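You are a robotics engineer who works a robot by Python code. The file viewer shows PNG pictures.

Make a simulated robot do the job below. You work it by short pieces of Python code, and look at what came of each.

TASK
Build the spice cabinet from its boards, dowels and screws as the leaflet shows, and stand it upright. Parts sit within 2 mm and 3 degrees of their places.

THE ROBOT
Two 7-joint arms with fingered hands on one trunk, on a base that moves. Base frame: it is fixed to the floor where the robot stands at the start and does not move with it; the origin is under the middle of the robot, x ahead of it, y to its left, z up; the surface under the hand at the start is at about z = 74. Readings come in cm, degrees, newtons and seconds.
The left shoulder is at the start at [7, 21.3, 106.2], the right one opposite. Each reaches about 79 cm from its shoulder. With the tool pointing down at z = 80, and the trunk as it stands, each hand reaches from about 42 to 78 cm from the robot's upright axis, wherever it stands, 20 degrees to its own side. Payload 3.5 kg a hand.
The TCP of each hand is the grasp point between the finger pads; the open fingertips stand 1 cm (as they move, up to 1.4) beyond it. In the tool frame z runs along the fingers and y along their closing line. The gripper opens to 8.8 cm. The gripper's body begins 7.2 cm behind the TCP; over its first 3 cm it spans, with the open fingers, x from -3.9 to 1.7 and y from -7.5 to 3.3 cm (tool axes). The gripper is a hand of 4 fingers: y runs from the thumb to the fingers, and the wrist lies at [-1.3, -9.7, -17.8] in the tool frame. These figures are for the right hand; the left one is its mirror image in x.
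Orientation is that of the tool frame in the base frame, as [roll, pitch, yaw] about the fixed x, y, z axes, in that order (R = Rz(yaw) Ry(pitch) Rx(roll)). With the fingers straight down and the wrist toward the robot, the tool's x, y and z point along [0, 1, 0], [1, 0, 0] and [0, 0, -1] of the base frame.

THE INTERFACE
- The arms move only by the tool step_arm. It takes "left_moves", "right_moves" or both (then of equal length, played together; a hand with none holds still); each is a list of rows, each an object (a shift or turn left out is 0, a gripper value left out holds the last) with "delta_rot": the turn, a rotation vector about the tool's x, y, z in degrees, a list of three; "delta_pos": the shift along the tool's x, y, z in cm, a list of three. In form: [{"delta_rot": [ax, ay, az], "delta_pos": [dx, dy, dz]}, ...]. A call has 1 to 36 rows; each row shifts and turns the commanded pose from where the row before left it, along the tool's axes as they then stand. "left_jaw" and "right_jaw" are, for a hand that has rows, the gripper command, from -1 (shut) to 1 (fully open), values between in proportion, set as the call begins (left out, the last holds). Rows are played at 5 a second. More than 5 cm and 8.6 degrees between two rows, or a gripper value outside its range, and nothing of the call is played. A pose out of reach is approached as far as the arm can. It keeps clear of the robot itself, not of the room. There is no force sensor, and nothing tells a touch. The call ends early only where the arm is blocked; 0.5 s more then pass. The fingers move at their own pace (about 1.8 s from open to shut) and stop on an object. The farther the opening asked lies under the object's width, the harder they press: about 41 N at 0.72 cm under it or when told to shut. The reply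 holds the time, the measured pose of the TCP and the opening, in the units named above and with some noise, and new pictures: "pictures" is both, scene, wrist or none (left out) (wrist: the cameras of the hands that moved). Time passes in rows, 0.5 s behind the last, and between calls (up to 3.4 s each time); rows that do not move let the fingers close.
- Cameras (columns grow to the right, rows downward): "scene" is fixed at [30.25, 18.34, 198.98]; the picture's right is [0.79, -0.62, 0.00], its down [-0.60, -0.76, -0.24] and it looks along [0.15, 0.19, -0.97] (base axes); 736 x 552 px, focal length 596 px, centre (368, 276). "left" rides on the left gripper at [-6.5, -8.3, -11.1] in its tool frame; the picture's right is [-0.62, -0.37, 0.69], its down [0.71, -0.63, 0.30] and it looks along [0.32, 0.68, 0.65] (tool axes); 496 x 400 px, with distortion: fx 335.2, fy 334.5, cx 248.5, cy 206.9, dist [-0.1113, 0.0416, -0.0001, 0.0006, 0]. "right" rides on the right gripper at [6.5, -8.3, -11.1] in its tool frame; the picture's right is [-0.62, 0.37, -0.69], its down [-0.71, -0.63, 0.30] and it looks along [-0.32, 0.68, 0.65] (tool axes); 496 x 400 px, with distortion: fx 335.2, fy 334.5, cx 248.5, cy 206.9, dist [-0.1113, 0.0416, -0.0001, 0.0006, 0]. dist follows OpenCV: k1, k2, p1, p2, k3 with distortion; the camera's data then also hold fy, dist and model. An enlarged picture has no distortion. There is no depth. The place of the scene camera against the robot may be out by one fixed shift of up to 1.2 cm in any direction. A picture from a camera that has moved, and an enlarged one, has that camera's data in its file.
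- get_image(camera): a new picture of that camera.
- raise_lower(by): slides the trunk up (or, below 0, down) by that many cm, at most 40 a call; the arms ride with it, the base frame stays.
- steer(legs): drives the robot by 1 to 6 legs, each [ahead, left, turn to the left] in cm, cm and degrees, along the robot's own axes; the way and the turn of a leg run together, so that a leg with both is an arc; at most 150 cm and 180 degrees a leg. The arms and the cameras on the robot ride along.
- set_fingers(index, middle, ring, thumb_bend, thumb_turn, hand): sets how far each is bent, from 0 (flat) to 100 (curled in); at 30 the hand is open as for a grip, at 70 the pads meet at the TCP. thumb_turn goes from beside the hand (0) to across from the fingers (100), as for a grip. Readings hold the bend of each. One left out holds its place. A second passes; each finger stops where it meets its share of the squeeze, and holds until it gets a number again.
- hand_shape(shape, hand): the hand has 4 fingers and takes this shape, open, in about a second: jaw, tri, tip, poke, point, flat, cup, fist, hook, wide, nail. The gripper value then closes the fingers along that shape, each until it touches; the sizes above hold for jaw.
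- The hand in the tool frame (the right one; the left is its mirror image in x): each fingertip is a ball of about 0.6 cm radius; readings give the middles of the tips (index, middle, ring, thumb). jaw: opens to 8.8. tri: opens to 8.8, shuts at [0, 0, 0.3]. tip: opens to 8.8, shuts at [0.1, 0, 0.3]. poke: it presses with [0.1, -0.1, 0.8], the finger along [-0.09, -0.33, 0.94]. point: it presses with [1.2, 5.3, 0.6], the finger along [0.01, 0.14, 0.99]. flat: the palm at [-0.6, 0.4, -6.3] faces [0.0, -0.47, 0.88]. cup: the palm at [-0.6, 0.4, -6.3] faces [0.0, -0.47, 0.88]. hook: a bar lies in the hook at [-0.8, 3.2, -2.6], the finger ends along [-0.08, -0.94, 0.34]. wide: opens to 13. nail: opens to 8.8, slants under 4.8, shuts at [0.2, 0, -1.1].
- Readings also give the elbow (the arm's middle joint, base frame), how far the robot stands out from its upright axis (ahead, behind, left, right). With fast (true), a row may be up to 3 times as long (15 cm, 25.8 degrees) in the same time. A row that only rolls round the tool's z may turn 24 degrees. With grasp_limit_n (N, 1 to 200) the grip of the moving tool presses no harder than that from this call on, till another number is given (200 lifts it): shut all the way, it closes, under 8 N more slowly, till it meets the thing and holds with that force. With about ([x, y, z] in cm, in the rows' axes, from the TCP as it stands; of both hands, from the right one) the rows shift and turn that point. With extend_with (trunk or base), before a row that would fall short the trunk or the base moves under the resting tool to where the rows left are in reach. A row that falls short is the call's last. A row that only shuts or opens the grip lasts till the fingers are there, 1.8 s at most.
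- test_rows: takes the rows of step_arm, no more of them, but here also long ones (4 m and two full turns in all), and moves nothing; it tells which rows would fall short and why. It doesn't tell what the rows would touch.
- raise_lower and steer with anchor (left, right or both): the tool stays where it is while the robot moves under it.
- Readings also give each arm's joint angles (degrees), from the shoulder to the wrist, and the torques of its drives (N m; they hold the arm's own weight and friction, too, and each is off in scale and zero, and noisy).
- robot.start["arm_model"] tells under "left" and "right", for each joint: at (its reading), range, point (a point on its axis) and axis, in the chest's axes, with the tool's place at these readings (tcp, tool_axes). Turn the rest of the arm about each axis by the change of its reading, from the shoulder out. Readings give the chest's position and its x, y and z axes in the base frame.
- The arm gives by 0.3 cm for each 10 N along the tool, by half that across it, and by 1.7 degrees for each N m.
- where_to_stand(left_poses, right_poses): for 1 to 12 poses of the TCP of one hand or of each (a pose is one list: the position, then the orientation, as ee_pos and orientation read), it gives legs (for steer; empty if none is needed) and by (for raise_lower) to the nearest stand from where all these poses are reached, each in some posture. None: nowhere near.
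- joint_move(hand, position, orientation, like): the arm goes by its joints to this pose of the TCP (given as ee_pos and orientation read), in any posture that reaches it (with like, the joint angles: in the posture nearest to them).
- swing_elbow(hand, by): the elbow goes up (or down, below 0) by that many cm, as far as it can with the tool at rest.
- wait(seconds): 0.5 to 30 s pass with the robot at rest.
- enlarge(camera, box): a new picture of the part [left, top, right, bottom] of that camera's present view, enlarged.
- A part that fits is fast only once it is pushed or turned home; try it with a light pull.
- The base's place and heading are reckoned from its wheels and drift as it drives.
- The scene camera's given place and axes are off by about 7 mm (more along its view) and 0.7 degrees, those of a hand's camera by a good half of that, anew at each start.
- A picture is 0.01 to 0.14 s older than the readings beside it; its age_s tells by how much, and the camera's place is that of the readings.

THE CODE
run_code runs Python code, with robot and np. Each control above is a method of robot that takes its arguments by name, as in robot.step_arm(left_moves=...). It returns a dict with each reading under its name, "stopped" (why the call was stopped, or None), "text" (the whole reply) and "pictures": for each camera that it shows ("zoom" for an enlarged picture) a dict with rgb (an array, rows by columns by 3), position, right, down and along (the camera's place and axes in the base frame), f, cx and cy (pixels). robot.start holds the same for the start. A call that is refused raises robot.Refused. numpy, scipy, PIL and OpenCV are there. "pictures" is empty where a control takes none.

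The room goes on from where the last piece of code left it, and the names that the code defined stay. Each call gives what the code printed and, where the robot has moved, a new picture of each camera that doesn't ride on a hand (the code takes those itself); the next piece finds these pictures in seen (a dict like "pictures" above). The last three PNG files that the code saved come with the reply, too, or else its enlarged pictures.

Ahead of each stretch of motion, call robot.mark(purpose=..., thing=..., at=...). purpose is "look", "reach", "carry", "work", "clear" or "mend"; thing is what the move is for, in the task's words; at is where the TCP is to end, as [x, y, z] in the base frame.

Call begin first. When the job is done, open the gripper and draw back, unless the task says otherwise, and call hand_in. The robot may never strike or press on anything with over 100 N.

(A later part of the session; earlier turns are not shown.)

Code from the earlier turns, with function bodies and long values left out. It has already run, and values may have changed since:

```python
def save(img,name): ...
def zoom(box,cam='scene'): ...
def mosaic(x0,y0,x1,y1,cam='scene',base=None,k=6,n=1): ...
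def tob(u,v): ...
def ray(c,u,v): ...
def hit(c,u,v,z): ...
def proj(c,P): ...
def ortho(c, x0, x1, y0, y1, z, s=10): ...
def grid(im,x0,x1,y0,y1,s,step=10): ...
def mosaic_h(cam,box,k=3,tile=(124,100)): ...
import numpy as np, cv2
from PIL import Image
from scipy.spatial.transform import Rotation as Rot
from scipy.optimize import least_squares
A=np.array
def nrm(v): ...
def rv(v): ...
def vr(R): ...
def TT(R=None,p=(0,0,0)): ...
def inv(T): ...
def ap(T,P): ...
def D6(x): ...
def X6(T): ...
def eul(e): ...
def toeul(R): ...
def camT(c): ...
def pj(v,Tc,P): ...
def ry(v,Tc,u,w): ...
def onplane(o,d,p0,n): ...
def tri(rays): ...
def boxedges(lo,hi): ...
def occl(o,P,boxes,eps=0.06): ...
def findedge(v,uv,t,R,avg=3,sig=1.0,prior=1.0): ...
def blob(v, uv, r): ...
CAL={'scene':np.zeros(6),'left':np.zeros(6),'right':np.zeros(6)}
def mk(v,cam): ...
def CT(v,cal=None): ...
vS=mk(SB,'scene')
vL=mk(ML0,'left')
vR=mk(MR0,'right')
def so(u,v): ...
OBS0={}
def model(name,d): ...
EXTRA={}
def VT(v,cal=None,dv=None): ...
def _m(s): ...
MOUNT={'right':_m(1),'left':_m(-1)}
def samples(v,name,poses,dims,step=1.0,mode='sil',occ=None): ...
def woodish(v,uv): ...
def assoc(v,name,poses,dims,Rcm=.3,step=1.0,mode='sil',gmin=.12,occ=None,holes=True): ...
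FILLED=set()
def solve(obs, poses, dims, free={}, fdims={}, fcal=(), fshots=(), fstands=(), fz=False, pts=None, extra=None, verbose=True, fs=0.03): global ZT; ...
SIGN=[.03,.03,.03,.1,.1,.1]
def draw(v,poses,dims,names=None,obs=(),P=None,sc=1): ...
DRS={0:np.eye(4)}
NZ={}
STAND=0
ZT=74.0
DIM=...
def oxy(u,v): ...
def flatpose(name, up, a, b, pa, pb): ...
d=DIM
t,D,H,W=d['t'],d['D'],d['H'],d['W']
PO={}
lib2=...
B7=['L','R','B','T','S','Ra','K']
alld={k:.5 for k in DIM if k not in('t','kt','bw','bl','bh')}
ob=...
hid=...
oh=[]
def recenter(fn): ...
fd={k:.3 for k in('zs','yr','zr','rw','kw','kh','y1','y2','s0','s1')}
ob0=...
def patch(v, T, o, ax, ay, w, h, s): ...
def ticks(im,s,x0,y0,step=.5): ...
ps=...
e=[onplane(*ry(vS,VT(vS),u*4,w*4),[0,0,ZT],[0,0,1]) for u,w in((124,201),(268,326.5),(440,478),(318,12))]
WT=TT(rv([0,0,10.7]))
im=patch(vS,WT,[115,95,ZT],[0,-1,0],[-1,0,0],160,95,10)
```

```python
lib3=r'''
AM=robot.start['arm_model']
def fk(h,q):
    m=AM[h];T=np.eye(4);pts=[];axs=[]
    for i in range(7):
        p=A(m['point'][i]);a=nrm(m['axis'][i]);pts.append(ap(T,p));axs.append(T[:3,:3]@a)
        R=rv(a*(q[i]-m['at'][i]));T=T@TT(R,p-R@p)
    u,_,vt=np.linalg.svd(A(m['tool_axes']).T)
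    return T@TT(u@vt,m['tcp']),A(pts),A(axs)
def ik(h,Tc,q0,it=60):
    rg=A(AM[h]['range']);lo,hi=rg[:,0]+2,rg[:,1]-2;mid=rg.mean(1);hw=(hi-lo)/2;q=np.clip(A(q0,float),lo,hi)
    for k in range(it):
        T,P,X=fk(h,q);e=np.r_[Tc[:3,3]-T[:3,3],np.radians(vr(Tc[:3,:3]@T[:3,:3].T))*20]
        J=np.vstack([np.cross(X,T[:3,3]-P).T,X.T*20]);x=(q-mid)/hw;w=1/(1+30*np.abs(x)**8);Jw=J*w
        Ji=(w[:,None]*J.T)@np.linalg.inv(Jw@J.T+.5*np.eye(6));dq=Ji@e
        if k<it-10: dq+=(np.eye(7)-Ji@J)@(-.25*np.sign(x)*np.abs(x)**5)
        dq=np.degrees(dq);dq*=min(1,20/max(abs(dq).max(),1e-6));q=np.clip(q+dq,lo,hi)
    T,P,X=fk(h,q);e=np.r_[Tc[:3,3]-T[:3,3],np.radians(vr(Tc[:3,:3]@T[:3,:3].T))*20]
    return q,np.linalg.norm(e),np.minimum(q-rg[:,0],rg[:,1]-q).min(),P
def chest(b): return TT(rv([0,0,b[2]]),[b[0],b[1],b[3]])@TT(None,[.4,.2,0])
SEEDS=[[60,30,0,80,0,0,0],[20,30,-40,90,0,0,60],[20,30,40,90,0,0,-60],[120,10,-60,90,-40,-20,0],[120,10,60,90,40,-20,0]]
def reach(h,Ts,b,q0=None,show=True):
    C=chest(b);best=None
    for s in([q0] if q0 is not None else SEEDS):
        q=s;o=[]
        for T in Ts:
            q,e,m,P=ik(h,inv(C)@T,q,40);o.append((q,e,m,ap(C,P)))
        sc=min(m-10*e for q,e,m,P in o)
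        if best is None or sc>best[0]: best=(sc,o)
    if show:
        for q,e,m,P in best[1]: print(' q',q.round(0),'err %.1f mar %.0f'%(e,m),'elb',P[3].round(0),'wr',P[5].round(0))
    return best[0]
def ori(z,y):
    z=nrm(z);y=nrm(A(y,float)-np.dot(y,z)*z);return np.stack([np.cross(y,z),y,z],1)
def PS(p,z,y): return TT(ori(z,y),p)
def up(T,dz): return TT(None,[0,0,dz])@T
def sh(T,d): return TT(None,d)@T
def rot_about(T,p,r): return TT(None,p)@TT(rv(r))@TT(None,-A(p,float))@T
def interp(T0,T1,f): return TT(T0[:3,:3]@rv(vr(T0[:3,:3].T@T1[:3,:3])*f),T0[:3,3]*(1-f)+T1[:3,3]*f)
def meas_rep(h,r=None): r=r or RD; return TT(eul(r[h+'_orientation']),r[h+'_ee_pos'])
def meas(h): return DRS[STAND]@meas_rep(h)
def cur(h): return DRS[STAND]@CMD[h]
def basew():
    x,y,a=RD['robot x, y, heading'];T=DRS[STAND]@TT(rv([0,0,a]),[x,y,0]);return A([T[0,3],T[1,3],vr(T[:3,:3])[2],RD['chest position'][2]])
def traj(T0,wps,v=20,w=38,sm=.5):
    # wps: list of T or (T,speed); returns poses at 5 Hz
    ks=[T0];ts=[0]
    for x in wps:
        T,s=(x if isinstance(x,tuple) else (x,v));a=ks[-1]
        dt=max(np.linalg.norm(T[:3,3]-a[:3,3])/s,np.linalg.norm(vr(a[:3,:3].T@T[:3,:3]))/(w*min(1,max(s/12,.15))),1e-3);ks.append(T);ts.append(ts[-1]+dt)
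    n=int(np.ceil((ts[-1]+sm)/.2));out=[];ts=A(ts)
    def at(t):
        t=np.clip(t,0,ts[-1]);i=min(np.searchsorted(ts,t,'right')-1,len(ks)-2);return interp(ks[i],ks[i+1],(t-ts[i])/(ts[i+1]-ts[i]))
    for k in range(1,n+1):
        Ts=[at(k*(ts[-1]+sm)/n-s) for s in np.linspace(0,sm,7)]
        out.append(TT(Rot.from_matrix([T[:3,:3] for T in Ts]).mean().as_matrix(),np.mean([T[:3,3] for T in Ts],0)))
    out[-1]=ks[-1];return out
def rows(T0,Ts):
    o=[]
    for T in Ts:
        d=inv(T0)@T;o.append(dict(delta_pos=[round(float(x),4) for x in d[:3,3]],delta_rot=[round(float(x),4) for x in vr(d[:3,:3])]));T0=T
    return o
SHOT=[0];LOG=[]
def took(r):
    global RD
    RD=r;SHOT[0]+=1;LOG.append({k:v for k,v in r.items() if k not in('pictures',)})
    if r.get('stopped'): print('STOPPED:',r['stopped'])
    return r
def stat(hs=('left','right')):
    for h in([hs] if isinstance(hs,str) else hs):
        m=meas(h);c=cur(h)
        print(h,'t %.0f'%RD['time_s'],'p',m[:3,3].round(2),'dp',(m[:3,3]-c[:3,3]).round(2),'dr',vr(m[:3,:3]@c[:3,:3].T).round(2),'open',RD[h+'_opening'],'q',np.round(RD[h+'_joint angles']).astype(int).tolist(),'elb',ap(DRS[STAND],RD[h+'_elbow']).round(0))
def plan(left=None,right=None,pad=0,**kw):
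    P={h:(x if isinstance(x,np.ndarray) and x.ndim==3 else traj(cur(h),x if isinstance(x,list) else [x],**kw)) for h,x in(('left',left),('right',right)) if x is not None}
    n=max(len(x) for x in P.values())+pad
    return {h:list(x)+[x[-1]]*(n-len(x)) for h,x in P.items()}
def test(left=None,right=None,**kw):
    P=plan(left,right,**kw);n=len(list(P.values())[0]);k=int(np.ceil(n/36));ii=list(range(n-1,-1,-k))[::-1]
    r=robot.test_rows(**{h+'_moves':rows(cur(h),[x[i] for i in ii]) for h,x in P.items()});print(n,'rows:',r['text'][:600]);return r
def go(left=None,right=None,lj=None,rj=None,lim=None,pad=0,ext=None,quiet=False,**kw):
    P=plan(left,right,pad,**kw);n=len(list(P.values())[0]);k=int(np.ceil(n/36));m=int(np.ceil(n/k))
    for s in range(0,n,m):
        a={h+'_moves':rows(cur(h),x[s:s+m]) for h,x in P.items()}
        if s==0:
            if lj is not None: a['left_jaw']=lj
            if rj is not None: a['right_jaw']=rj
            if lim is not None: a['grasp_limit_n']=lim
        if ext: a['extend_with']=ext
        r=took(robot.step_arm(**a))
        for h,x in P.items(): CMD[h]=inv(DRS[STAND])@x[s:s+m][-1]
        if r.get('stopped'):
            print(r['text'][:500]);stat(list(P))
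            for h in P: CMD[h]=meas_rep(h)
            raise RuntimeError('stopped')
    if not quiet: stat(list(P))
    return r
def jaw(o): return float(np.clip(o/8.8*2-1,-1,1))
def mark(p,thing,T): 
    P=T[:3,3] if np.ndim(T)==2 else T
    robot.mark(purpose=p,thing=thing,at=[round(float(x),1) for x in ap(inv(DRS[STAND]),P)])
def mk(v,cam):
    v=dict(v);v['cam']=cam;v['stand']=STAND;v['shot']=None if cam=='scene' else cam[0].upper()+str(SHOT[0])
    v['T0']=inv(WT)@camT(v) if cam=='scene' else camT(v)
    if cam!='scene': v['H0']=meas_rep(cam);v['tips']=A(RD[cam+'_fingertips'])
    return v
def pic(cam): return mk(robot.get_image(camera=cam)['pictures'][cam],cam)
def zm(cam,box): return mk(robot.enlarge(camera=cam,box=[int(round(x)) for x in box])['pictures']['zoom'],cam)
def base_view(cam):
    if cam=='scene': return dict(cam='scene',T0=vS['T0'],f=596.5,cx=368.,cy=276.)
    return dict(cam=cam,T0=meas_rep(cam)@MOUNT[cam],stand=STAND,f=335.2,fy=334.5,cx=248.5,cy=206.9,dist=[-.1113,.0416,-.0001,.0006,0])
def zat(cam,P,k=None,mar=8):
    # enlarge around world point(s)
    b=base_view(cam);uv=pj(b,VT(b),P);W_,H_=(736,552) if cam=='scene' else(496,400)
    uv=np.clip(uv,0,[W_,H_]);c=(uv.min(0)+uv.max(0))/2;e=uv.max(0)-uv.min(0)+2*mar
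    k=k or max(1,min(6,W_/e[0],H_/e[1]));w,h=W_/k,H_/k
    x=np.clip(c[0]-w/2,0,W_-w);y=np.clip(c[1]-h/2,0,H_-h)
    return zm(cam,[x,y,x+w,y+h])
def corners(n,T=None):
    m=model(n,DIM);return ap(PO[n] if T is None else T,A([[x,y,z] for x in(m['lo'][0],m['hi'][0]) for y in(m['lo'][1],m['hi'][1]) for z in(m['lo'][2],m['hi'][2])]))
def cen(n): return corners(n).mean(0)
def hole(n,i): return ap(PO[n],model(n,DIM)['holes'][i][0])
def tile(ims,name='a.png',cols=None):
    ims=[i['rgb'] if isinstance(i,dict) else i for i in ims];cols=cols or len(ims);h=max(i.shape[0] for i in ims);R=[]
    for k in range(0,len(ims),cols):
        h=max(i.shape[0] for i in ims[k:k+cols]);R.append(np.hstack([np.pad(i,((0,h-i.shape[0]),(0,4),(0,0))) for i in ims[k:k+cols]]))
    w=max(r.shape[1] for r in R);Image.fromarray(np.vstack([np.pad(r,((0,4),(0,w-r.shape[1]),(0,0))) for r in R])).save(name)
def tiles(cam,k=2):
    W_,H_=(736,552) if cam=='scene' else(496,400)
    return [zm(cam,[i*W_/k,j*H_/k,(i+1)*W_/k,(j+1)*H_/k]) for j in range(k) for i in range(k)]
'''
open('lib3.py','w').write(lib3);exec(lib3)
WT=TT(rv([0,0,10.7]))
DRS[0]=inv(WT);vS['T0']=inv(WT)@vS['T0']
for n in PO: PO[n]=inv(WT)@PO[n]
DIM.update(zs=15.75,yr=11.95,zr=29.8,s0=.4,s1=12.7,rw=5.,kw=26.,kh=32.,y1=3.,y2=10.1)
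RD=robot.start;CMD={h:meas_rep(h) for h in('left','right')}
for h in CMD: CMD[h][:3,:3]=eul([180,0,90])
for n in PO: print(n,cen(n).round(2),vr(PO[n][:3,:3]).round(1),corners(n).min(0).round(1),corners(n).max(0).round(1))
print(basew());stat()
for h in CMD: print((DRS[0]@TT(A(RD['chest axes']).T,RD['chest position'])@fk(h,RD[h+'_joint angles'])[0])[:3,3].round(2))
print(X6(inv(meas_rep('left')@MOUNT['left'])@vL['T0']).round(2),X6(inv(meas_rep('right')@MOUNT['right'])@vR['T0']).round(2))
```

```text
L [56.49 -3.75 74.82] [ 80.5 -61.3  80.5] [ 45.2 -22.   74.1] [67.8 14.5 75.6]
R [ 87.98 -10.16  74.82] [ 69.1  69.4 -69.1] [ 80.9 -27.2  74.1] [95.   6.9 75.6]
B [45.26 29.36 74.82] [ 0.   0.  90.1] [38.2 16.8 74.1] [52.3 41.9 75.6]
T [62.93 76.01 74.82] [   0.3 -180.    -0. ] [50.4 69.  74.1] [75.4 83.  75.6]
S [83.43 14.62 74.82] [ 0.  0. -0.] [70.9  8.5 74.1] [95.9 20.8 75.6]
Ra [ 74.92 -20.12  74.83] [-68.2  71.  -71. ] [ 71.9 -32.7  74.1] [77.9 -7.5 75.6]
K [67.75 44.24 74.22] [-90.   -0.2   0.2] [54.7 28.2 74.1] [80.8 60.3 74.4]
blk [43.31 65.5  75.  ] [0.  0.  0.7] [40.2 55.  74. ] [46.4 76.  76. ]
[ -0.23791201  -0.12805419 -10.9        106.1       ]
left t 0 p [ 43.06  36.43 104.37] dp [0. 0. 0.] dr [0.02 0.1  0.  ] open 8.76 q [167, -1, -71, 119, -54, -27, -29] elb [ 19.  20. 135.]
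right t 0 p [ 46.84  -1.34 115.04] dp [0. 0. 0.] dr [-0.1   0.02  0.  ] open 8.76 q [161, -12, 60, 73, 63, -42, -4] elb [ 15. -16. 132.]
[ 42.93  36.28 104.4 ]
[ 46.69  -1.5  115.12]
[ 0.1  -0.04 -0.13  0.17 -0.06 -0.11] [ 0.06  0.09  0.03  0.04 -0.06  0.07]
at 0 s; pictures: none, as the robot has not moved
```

```python
mark('reach','left side board',cen('L'))
r=took(robot.hand_shape(shape='wide',hand='right'))
print(r['text'])
vs=[pic('right'),zat('scene',meas('right')[:3,3],k=4)]
tile(vs)
```

```text
time_s: 0.9
left_ee_pos: [35.54, 43.74, 104.38]
left_orientation: [-179.9, 0.0, 90.0]
left_opening: 8.76
left_shape: jaw
left_bend: [30.0, 30.0, 30.0, 30.0, 97.0]
left_fingertips: [[-0.5, 4.94, 0.17], [0.9, 4.99, 0.4], [2.28, 5.06, 0.01], [-0.03, -4.99, 0.08]]
left_joint angles: [167.1, -1.1, -70.8, 118.8, -54.4, -26.7, -29.3]
left_joint torques: [5.54, -5.0, -1.39, -4.72, -0.42, 0.39, 0.02]
left_elbow: [14.74, 23.55, 134.8]
right_ee_pos: [46.27, 7.35, 115.09]
right_orientation: [-179.9, 0.1, 90.0]
right_opening: 12.52
right_shape: wide
right_bend: [14.0, 16.0, 13.0, 0.0, 100.0]
right_fingertips: [[0.52, 6.82, -1.03], [-0.89, 6.94, -1.03], [-2.28, 6.99, -1.26], [-0.1, -7.04, -1.1]]
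right_joint angles: [160.7, -11.9, 59.6, 72.5, 63.2, -42.4, -4.4]
right_joint torques: [6.22, 6.82, 0.86, -6.49, -0.05, 0.66, 0.03]
right_elbow: [17.7, -12.52, 132.56]
trunk travel left (down, up): [-62.5, 21.5]
robot x, y, heading: [-0.21, -0.17, -0.2]
stands out: [54.4, 26.5, 49.9, 27.4]
chest position: [0.32, 0.14, 106.1]
chest axes: [[1.0, 0.0, -0.002], [0.0, 1.0, -0.0015], [0.002, 0.0015, 1.0]]
at 1 s; pictures: scene, a.png
```

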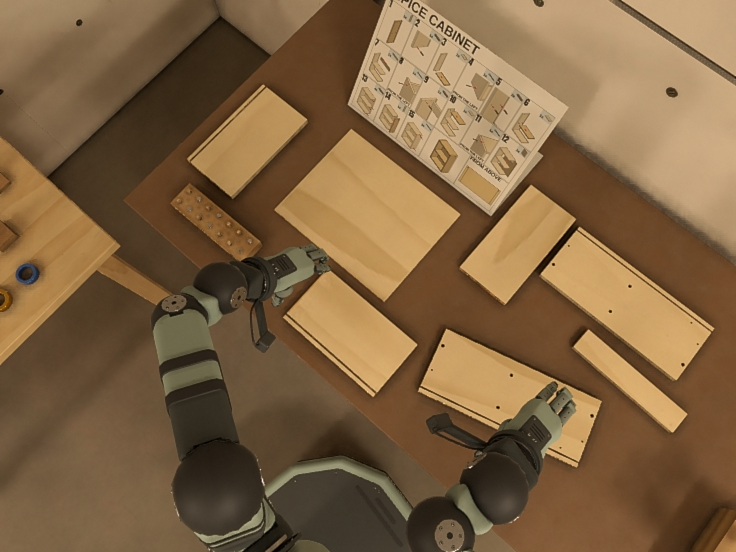

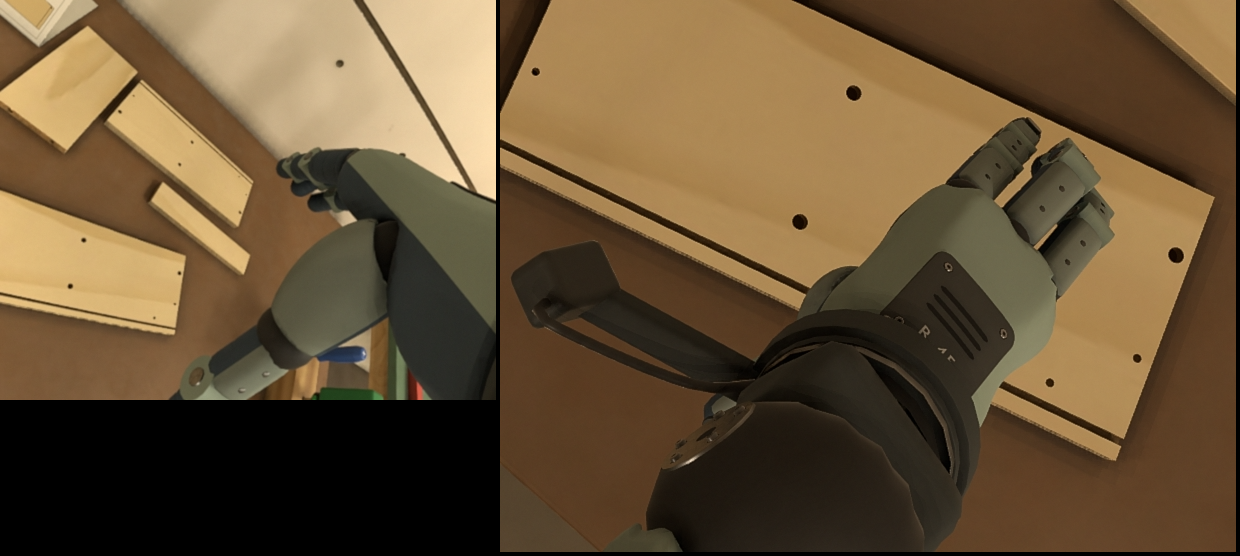

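```python
def dirv(a): return A([np.cos(np.radians(a)),np.sin(np.radians(a)),0])
def ang(v): return float(np.degrees(np.arctan2(v[1],v[0])))
DOWN=A([0,0,-1.])
aL=ang(PO['L'][:3,2]);cL=cen('L');print(aL)
G0=PS([cL[0],cL[1],ZT+1.5-.45],DOWN,dirv(aL+42))
G0=G0@TT(None,[.3,0,0])
GOALL=TT(ori([1,0,0],[0,-1,0]),[36.8,0,ZT]);print(GOALL)
rel=inv(PO['L'])@G0
G1=GOALL@rel
Gm=interp(G0,G1,.45);Gm[:2,3]=[53,-6.5];Gm2=interp(G0,G1,.8);Gm2[:2,3]=[53,-7]
reach('right',[up(G0,10),G0,Gm,G1],basew(),RD['right_joint angles'])
test(right=[up(G0,12),G0,Gm,Gm2,G1])
mark('reach','left side board',G0)
go(right=[up(G0,12)])
V1=tiles('right')
tile([draw(v,PO,DIM,B7) for v in V1],cols=2)
```

```text
-74.59123731515017
[[-0.         0.         1.        36.8      ]
 [ 0.        -1.         0.         0.       ]
 [ 1.         0.         0.        74.0722331]
 [ 0.         0.         0.         1.       ]]
 q [107. -21.  65.  53.  79.   6.   6.] err 0.5 mar 2 elb [ 31. -14. 113.] wr [ 48.   0. 103.]
 q [ 63. -14. 127.  49.  69.  83. -42.] err 0.0 mar 9 elb [ 30. -18.  95.] wr [48.  1. 93.]
 q [ 96.   4.  67.  87.  55.  28. -22.] err 0.0 mar 27 elb [ 32. -27. 108.] wr [43. -8. 93.]
 q [ 96.  14.  62.  84.  29.   4. -71.] err 0.0 mar 37 elb [ 31. -32. 108.] wr [ 47. -14.  93.]
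23 rows: every row is in reach
right fingertips at the last pose, as now bent (base frame): [[57.6, 9.0, 76.2], [58.8, 8.2, 76.2], [59.9, 7.4, 76.5], [49.6, -2.4, 76.3]]
right t 4 p [56.46 -3.68 87.38] dp [-0.19 -0.18  0.26] dr [-0.08  0.05 -0.01] open 12.98 q [115, -22, 59, 59, 75, -3, 12] elb [ 30. -14. 116.]
at 4 s; pictures: scene, a.png
```

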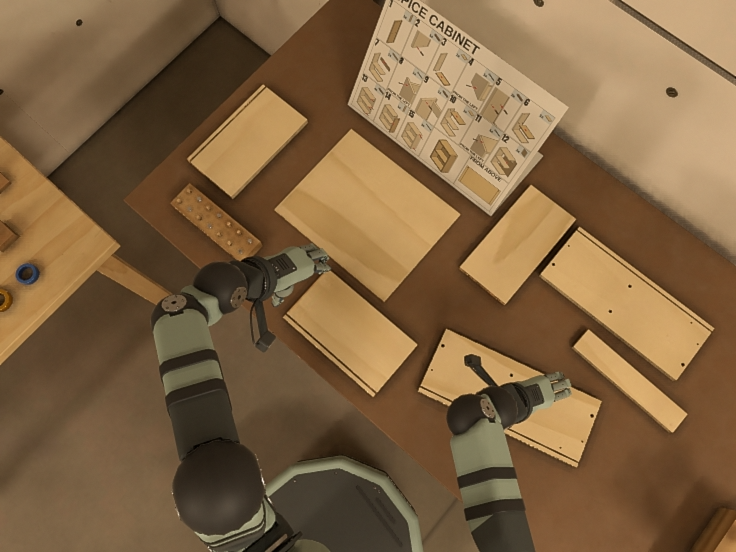

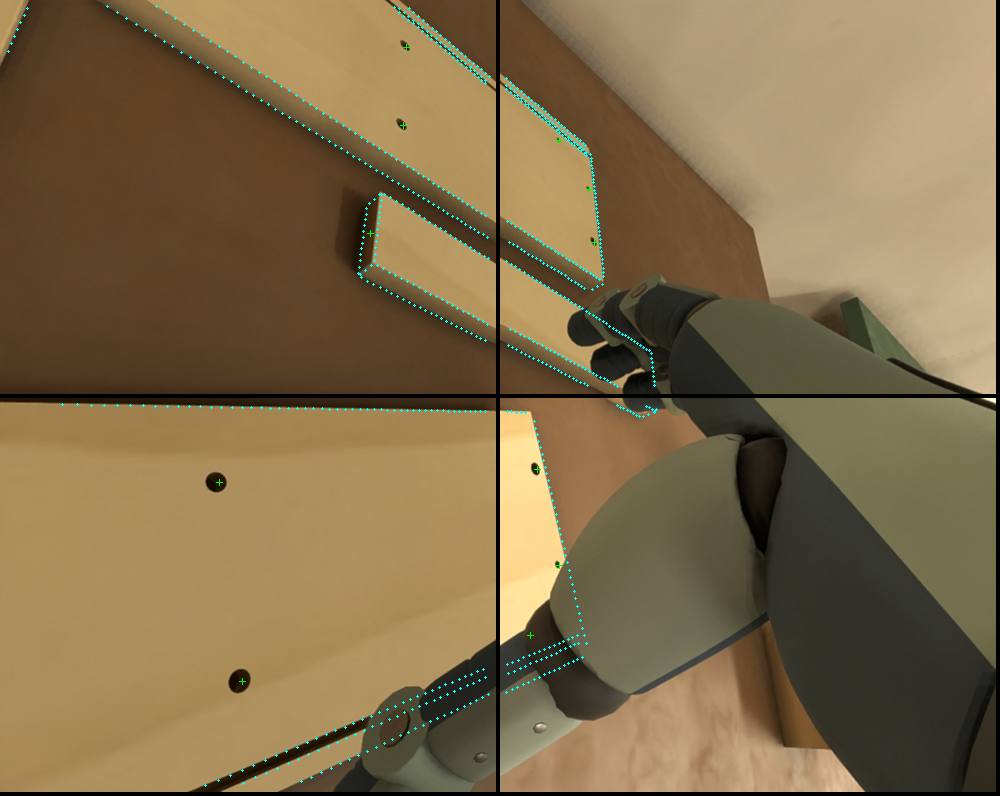

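```python
def hcam(v): return DRS[v['stand']]@v['T0']@inv(MOUNT[v['cam']])
print([X6(inv(cur('right'))@hcam(v)).round(2) for v in V1[:2]])
mark('reach','left side board',G0)
go(right=[up(G0,2),(up(G0,-.1),4)],pad=1)
print(RD['right_joint torques'],RD['right_fingertips'],RD['chest position'])
V2=tiles('right');print(X6(inv(cur('right'))@hcam(V2[0])).round(2))
tile([draw(v,PO,DIM,B7) for v in V2],cols=2)
```

```text
[array([-0.08, -0.17, -0.08,  0.02,  0.02, -0.05]), array([-0.08, -0.17, -0.08,  0.02,  0.02, -0.05])]
right t 6 p [56.6  -3.7  75.19] dp [-0.05 -0.21  0.17] dr [-0.03  0.14 -0.01] open 12.98 q [98, -24, 52, 54, 68, 7, 14] elb [ 31. -13. 108.]
[10.84, 1.0, 2.98, -3.5, 0.24, 0.61, 0.01] [[0.45, 7.11, -1.15], [-0.88, 7.07, -1.11], [-2.35, 7.22, -1.38], [0.01, -7.05, -1.31]] [0.28, 0.15, 105.87]
[-0.34  0.05 -0.09  0.03  0.03  0.01]
at 6 s; pictures: scene, a.png
```

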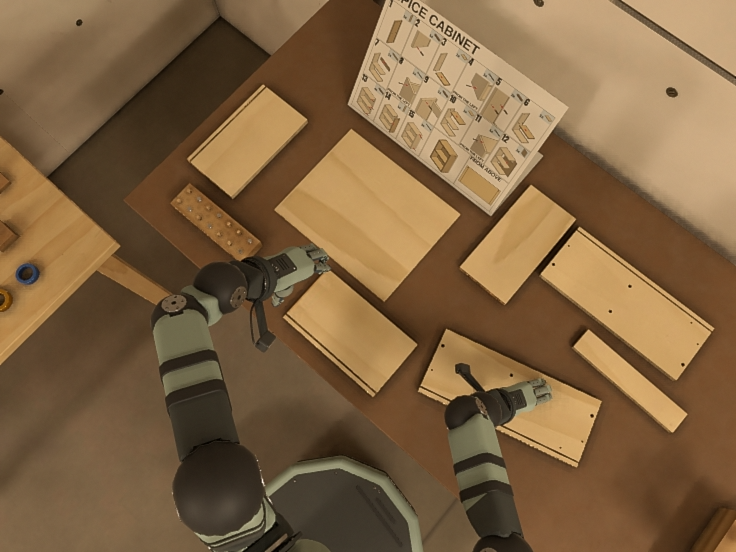

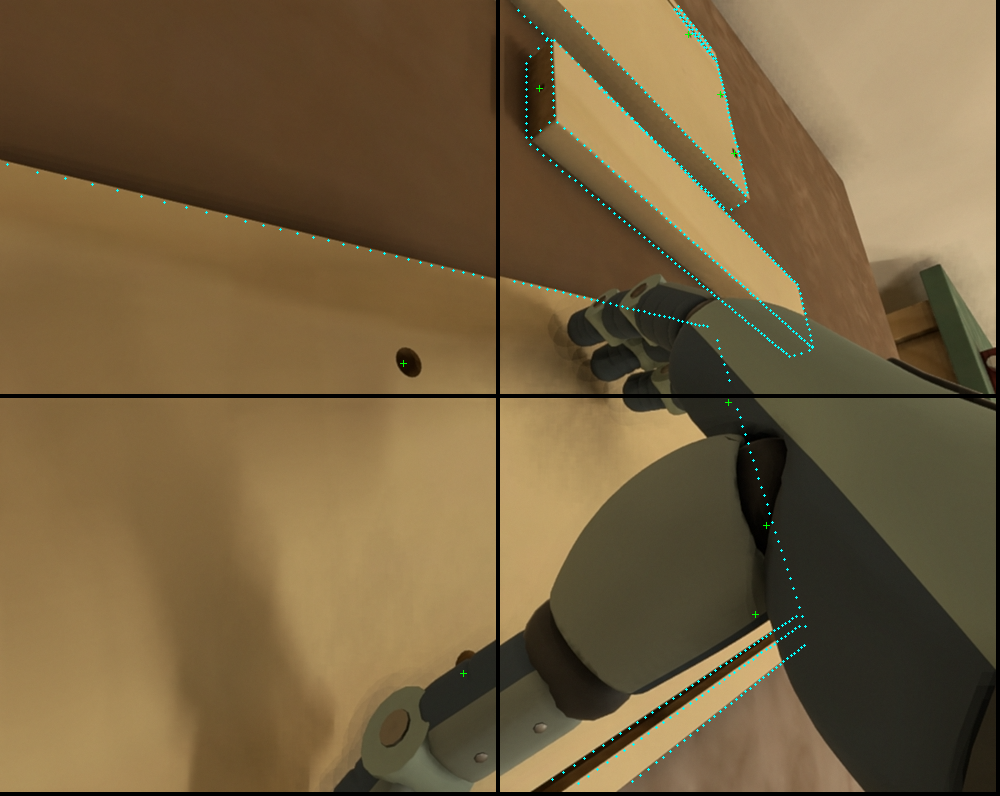

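```python
VW0=[vS,vL,vR]+V1+V2
for Rc in(.25,.15):
    ob0=sum([assoc(v,n,PO,DIM,Rc,mode='nogroove') for n in B7 for v in VW0],[])
    solve(ob0,PO,DIM,{n:'flat' for n in B7},fcal=CAL.keys(),fz=True,fs=Rc/5,fshots=list({v['shot'] for v in VW0 if v['shot']}))
print(ZT,{k:v.round(2) for k,v in CAL.items()},solve.sd['z'],{k:v.round(2) for k,v in NZ.items()})
PO0={k:v.copy() for k,v in PO.items()}
G0=cur('right').copy();G0[2,3]=ZT+1.5-.65-.65
GOALL[2,3]=ZT
G1=GOALL@inv(PO['L'])@G0
Gm=interp(G0,G1,.45);Gm[:2,3]=[53,-6.5];Gm2=interp(G0,G1,.8);Gm2[:2,3]=[53,-7]
mark('carry','left side board',G1)
go(right=[(G0,3)]);print(RD['right_joint torques'],RD['right_fingertips'])
go(right=[(Gm,9)]);print(RD['right_joint torques'],RD['right_fingertips'])
rel=inv(PO['L'])@G0
P=dict(PO);P['L']=cur('right')@inv(rel)
v=zat('scene',corners('L',P['L']));tile([draw(v,P,DIM,['L']),pic('right')])
```

```text
edges 1458 med 0.012 p90 0.028 | pts 39 med 0.005 max 0.037
edges 1430 med 0.011 p90 0.025 | pts 39 med 0.004 max 0.058
74.06330582210056 {'scene': array([ 0.47,  0.36,  0.69,  0.9 , -0.63,  0.08]), 'left': array([0.  , 0.09, 0.16, 0.08, 0.12, 0.04]), 'right': array([ 0.15, -0.18, -0.13,  0.25,  0.02, -0.05])} [0.22354962] {'L0': array([ 0.  ,  0.  ,  0.  ,  0.  , -0.01,  0.01]), 'R0': array([ 0.01,  0.  ,  0.  , -0.02,  0.07,  0.02]), 'R2': array([-0.02,  0.03, -0.  , -0.04, -0.02,  0.08]), 'R3': array([ 0.01, -0.03, -0.01,  0.05, -0.04, -0.12])}
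right t 7 p [56.6  -3.6  74.76] dp [-0.06 -0.1   0.5 ] dr [-0.33 -0.14 -0.11] open 12.99 q [96, -24, 54, 52, 69, 10, 11] elb [ 31. -13. 107.]
[9.18, 0.57, 2.23, -2.83, -0.18, 0.12, 0.0] [[0.45, 7.11, -1.15], [-1.01, 7.2, -1.22], [-2.35, 7.22, -1.38], [0.01, -7.05, -1.31]]
right t 10 p [53.17 -6.61 74.76] dp [ 0.17 -0.11  0.5 ] dr [ 0.11 -1.   -0.25] open 12.99 q [105, -1, 52, 90, 45, 22, -11] elb [ 32. -25. 112.]
[8.04, 0.27, 3.73, 0.72, -0.22, -1.1, 0.05] [[0.47, 7.04, -1.33], [-1.01, 7.2, -1.22], [-2.35, 7.22, -1.38], [-0.01, -7.06, -1.39]]
at 10 s; pictures: scene, a.png
```

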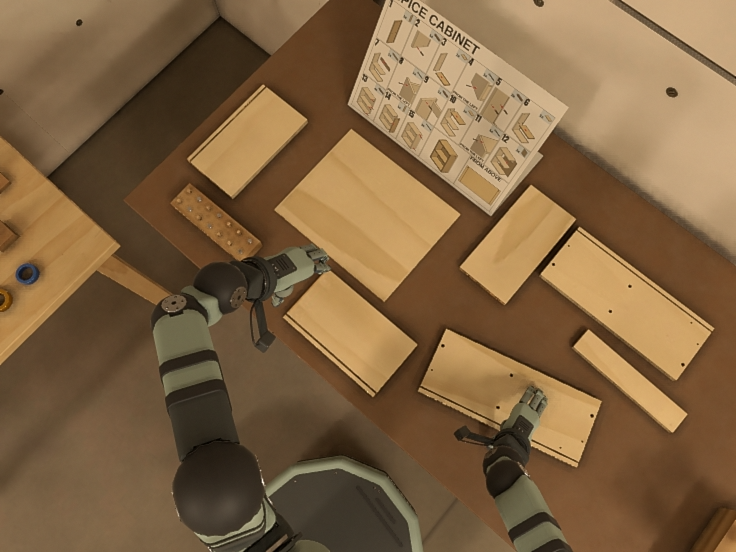

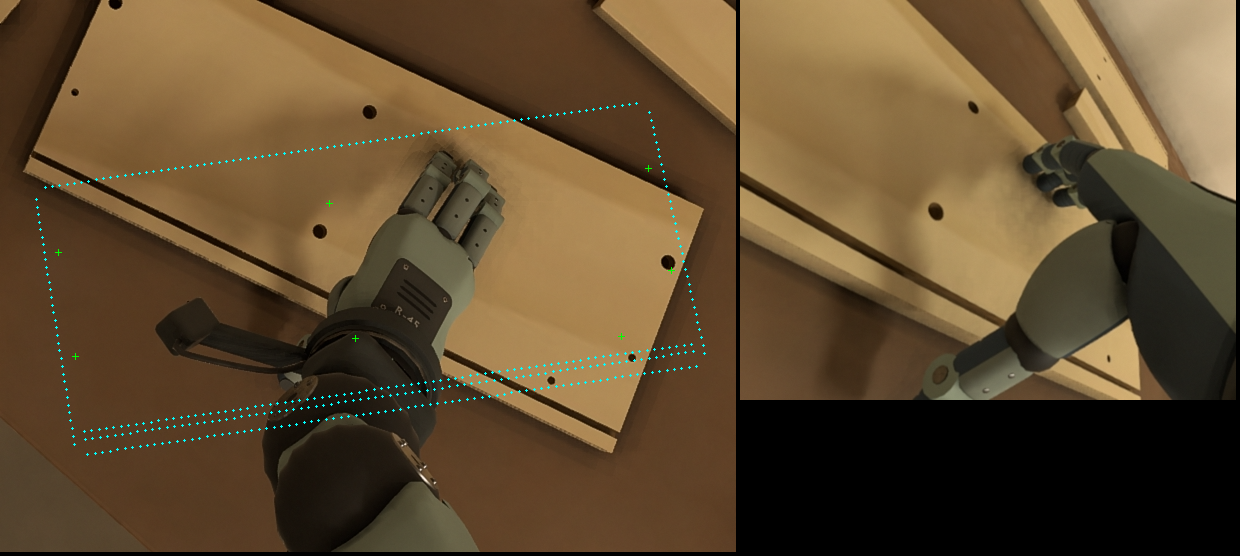

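```python
def fit(names,views,md='flat',Rs=(.5,.2),mode='nogroove',P=None,occ=None,**kw):
    P=PO if P is None else P;ns=[names] if isinstance(names,str) else list(names)
    for Rc in Rs:
        ob=sum([assoc(v,n,P,DIM,Rc,mode=mode,occ=occ,step=.6) for n in ns for v in views],[])
        solve(ob,P,DIM,{(ns[0] if len(ns)==1 else tuple(ns)):md},fs=max(Rc/5,.025),verbose=Rc==Rs[-1],**kw)
    return ob
fit('L',[zat('scene',corners('L'))]);print(X6(PO['L']@inv(PO0['L'])).round(2))
def tipat(h,P,tip,psi,tilt):
    yd=dirv(psi);s,c=np.sin(np.radians(tilt)),np.cos(np.radians(tilt))
    R=ori(c*DOWN-s*yd,c*yd+s*DOWN);return TT(R,A(P,float)-R@A(tip,float))
IDX={'left':A([-.5,4.94,.17]),'right':A([.53,4.86,.2])};THB={'left':A([0,-4.99,.08]),'right':A([0,-4.97,.11])}
def planar(T0,T1,n,f,fp=None):
    c0,c1=corners(n,T0).mean(0),corners(n,T1).mean(0);a=vr(T1[:3,:3]@T0[:3,:3].T)[2]
    return TT(None,(c1-c0)*(f if fp is None else fp))@rot_about(T0,c0,[0,0,a*f])
L0=PO['L'].copy();L1=GOALL.copy();L1[2,3]=L0[2,3]
def Lat(f): 
    T=planar(L0,L1,'L',f,min(1,f*2.2));return sh(T,[-.9*np.sin(np.pi*min(1,f*1.0))**.7*(f>0),0,0])
def hands(f,gap=0):
    T=Lat(f);pl=ap(T,[0,-.65-gap,3]);pr=ap(T,[0,14.62+gap,31]);pl[2]=ZT+1.1;pr[2]=ZT+.85
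    return tipat('left',pl,IDX['left'],12+15*f,15),tipat('right',pr,THB['right'],15+50*f,-15)
fs_=np.linspace(0,1,9)
print([corners('L',Lat(f))[:,0].max().round(1) for f in fs_])
HL=[hands(f)[0] for f in fs_];HR=[hands(f)[1] for f in fs_]
reach('left',HL[::4],basew(),RD['left_joint angles']);reach('right',HR[::4],basew(),RD['right_joint angles'])
a,b=hands(0,.7)
test(left=[up(a,6),a]+HL,right=[up(cur('right'),3.5),up(b,3),b]+HR)
```

```text
edges 154 med 0.023 p90 0.146 | pts 7 med 0.008 max 0.024
[-0.    0.03  0.    0.    0.   -0.01]
[np.float64(67.9), np.float64(68.9), np.float64(69.7), np.float64(70.2), np.float64(70.7), np.float64(71.2), np.float64(71.4), np.float64(71.2), np.float64(70.8)]
 q [123.  15.  22. 100.  33.  -2.   9.] err 0.0 mar 38 elb [ 37.  21. 120.] wr [51. 12. 96.]
 q [123.  12.  39. 127.  53.  11.  43.] err 0.0 mar 17 elb [ 37.  19. 120.] wr [37.  6. 96.]
 q [120.  -5.  53. 127.  62.   3.  70.] err 0.0 mar 17 elb [ 36.  10. 119.] wr [31. -2. 96.]
 q [106.  21.  38.  94.   6.  25. -49.] err 0.0 mar 44 elb [ 28. -36. 112.] wr [ 44. -23.  91.]
 q [ 97.  17.  37.  64.  -9. -14. -67.] err 0.0 mar 40 elb [ 30. -35. 108.] wr [ 53. -28.  91.]
 q [ 77.  -5.  48.  11. -11. -57. -76.] err 6.2 mar 9 elb [ 31. -23.  98.] wr [ 60. -22.  91.]
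20 rows: right hand would fall short: row 12, 13, 14 (row 12: the arm is stretched; short by 1.6 cm and 4.0 degrees; no clear posture reaches the last pose from here; it does with the base 10.0 cm ahead and 0.0 to the left; with extend_with the robot looks for a place from which the rows are in reach)
left fingertips at the last pose, as now bent (base frame): [[38.8, 7.9, 75.2], [38.0, 9.1, 75.0], [37.2, 10.2, 75.3], [31.0, 2.5, 77.8]]
right fingertips at the last pose, as now bent (base frame): [[71.5, 9.2, 79.6], [73.0, 8.9, 79.5], [74.3, 8.6, 79.7], [68.6, -4.3, 76.0]]
at 10 s; pictures: scene, 186_zoom.png
```

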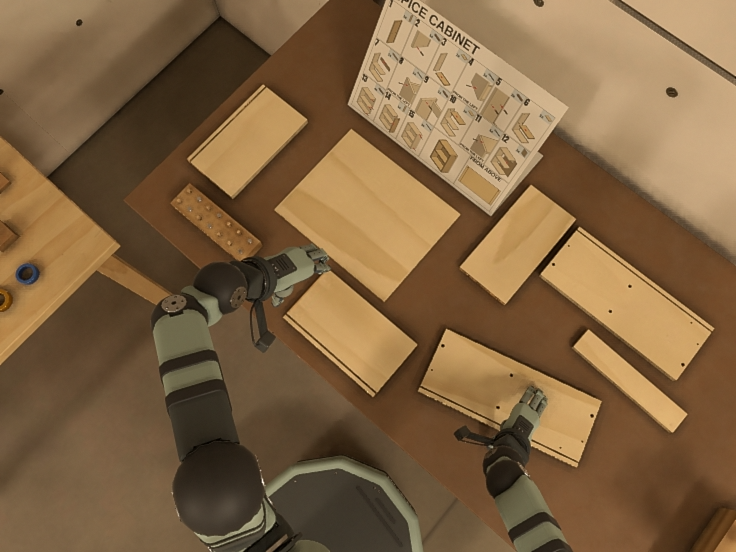

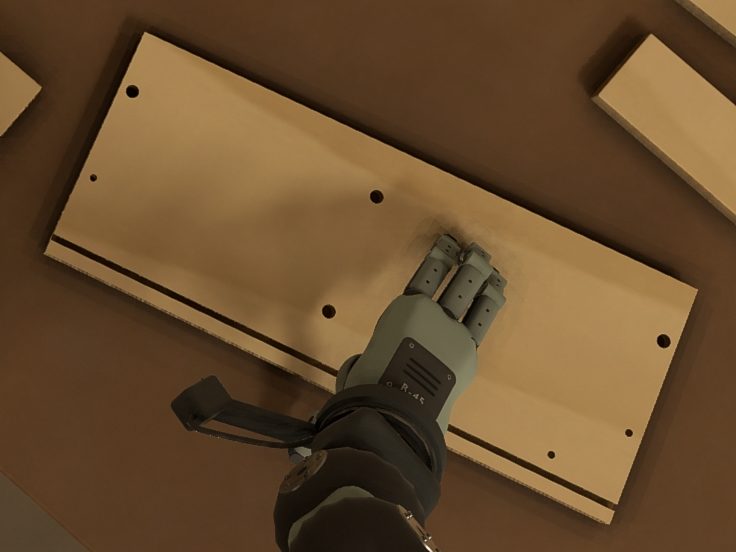

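```python
def hands(f,gap=0):
    T=Lat(f);pl=ap(T,[0,-.65-gap,3]);pr=ap(T,[0,14.62+gap,28.5]);pl[2]=ZT+1.1;pr[2]=ZT+.85
    return tipat('left',pl,IDX['left'],12+10*f,15),tipat('right',pr,THB['right'],15+15*f,-15-12*f)
HL=[hands(f)[0] for f in fs_];HR=[hands(f)[1] for f in fs_]
reach('right',HR[::4],basew(),RD['right_joint angles'])
a,b=hands(0,.7)
r=test(left=[up(a,6),a]+HL,right=[up(cur('right'),3.5),up(b,3),b]+HR)
if 'every row' in r['text']:
    mark('mend','left side board',b)
    go(right=[up(cur('right'),3)],quiet=True)
    took(robot.hand_shape(shape='jaw',hand='right'))
    mark('reach','left side board',a)
    go(left=[up(a,4)],right=[up(b,3)])
    V3=tiles('left')+tiles('right')
    tile([draw(v,PO,DIM,B7) for v in V3[:4]],'a.png',cols=2)
```

```text
q [105.  19.  41.  96.   9.  28. -47.] err 0.0 mar 42 elb [ 29. -35. 112.] wr [ 44. -20.  91.]
 q [100.  22.  40.  83.  -5.  15. -61.] err 0.0 mar 45 elb [ 28. -37. 109.] wr [ 48. -25.  90.]
 q [ 87.  10.  51.  53.  -7.  -1. -68.] err 0.0 mar 33 elb [ 31. -31. 103.] wr [ 55. -22.  89.]
20 rows: every row is in reach
left fingertips at the last pose, as now bent (base frame): [[38.8, 7.9, 75.2], [38.1, 9.1, 75.1], [37.4, 10.3, 75.3], [30.5, 3.2, 77.8]]
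right fingertips at the last pose, as now bent (base frame): [[74.1, 4.6, 81.8], [75.2, 3.6, 81.8], [76.0, 2.5, 81.9], [64.8, -4.0, 75.4]]
left t 15 p [56.22 11.19 80.62] dp [-0.   -0.28  0.01] dr [-0.22  0.06  0.1 ] open 8.76 q [133, -11, -9, 103, -4, -10, 29] elb [ 33.  10. 124.]
right t 15 p [ 56.1  -15.99  79.38] dp [-0.19 -0.16  0.07] dr [ 0.17  0.15 -0.1 ] open 8.28 q [111, 22, 41, 102, 12, 28, -45] elb [ 28. -36. 114.]
at 15 s; pictures: scene, a.png
```

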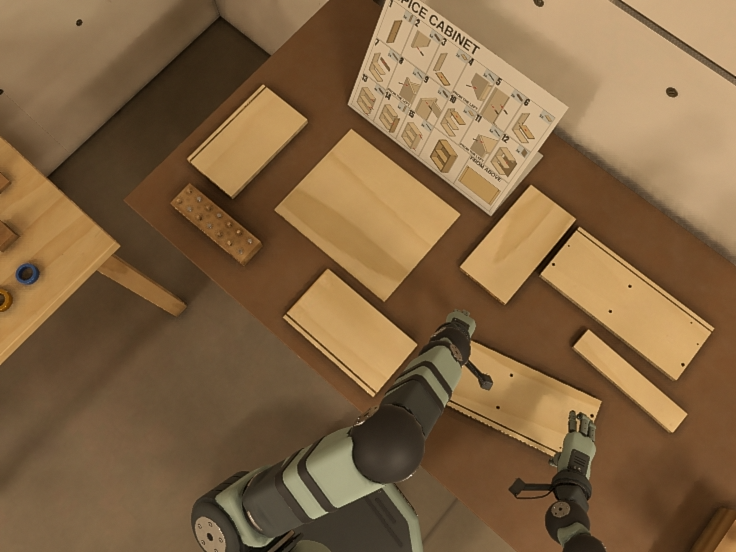

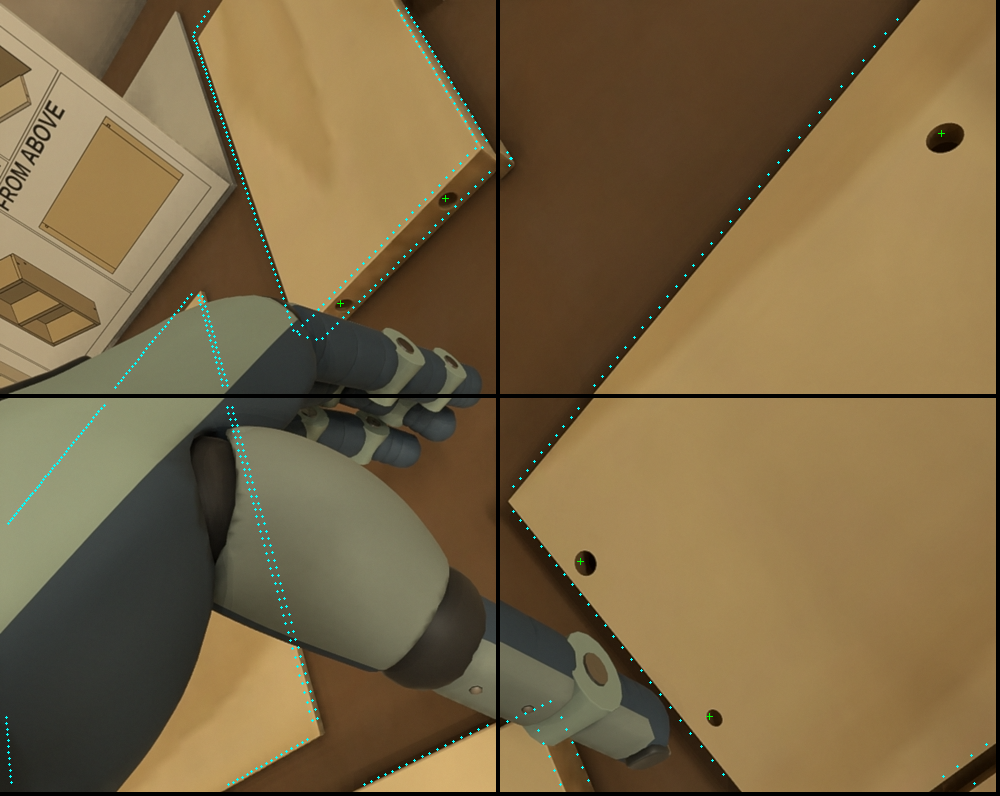

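```python
VW0+=V3
for Rc in(.3,.15):
    ob0=sum([assoc(v,n,PO,DIM,Rc,mode='nogroove') for n in B7 for v in VW0],[])
    solve(ob0,PO,DIM,{n:'flat' for n in B7},fcal=CAL.keys(),fz=True,fs=Rc/5,fshots=list({v['shot'] for v in VW0 if v['shot']}))
print(ZT,{k:v.round(2) for k,v in CAL.items()},solve.sd['z'],{k:v.round(2) for k,v in NZ.items()})
PO0={k:v.copy() for k,v in PO.items()}
print(RD['right_fingertips'],RD['right_bend'])
THB['right']=A(RD['right_fingertips'][3])
L0=PO['L'].copy();L1=GOALL.copy();L1[2,3]=L0[2,3]
HL=[hands(f)[0] for f in fs_];HR=[hands(f)[1] for f in fs_];a,b=hands(0,.7)
vblk=zat('scene',corners('blk'),k=6)
mark('carry','left side board',HL[-1])
def sync(T0s,wls,dts,sm=.4):
    # shared timing for several hands
    out=[]
    for T0,wl in zip(T0s,wls):
        ks=[T0]+wl;ts=np.r_[0,np.cumsum(dts)];n=int(np.ceil((ts[-1]+sm)/.2));o=[]
        def at(t):
            t=np.clip(t,0,ts[-1]);i=min(np.searchsorted(ts,t,'right')-1,len(ks)-2);return interp(ks[i],ks[i+1],(t-ts[i])/(ts[i+1]-ts[i]))
        for k in range(1,n+1):
            Ts=[at(k*(ts[-1]+sm)/n-s) for s in np.linspace(0,sm,7)]
            o.append(TT(Rot.from_matrix([T[:3,:3] for T in Ts]).mean().as_matrix(),np.mean([T[:3,3] for T in Ts],0)))
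        o[-1]=ks[-1];out.append(A(o))
    return out
l,r=sync([cur('left'),cur('right')],[[a]+HL,[b]+HR],[.8,.5]+[.55]*8)
go(left=l,right=r)
P=dict(PO);P['L']=L1
v=zat('scene',corners('L',L1));tile([draw(v,P,DIM,['L']),vblk])
```

```text
edges 1696 med 0.012 p90 0.030 | pts 44 med 0.005 max 0.032
edges 1669 med 0.011 p90 0.027 | pts 45 med 0.005 max 0.077
74.20144013067402 {'scene': array([ 0.43,  0.38,  0.5 ,  0.88, -0.66,  0.09]), 'left': array([-0.08,  0.11, -0.08,  0.1 ,  0.03,  0.04]), 'right': array([ 0.25, -0.1 , -0.28,  0.24,  0.  , -0.04])} [0.11224497] {'L0': array([-0.01, -0.  ,  0.04,  0.11, -0.07,  0.03]), 'R0': array([ 0.02, -0.  ,  0.01, -0.02,  0.08, -0.  ]), 'R2': array([-0.03,  0.04, -0.  , -0.04, -0.03,  0.08]), 'R3': array([ 0.01, -0.03, -0.  ,  0.04, -0.05, -0.12]), 'R8': array([-0.01, -0.  , -0.01,  0.02,  0.01,  0.02]), 'L8': array([ 0.01,  0.  , -0.04, -0.12,  0.07, -0.02])}
[[0.48, 5.0, 0.21], [-0.88, 4.96, 0.32], [-2.23, 4.99, -0.02], [-0.04, -5.04, 0.06]] [30.0, 30.0, 30.0, 35.0, 97.0]
left t 22 p [35.17 -0.8  76.82] dp [-0.06 -0.15  0.08] dr [-0.24 -0.21  0.  ] open 8.78 q [130, -12, 45, 130, 47, 4, 70] elb [ 32.   7. 123.]
right t 22 p [ 69.01 -12.47  77.63] dp [-0.13 -0.12  0.24] dr [-0.06  0.31  0.  ] open 7.82 q [92, 8, 40, 55, -13, 1, -58] elb [ 31. -30. 105.]
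at 22 s; pictures: scene, a.png
```

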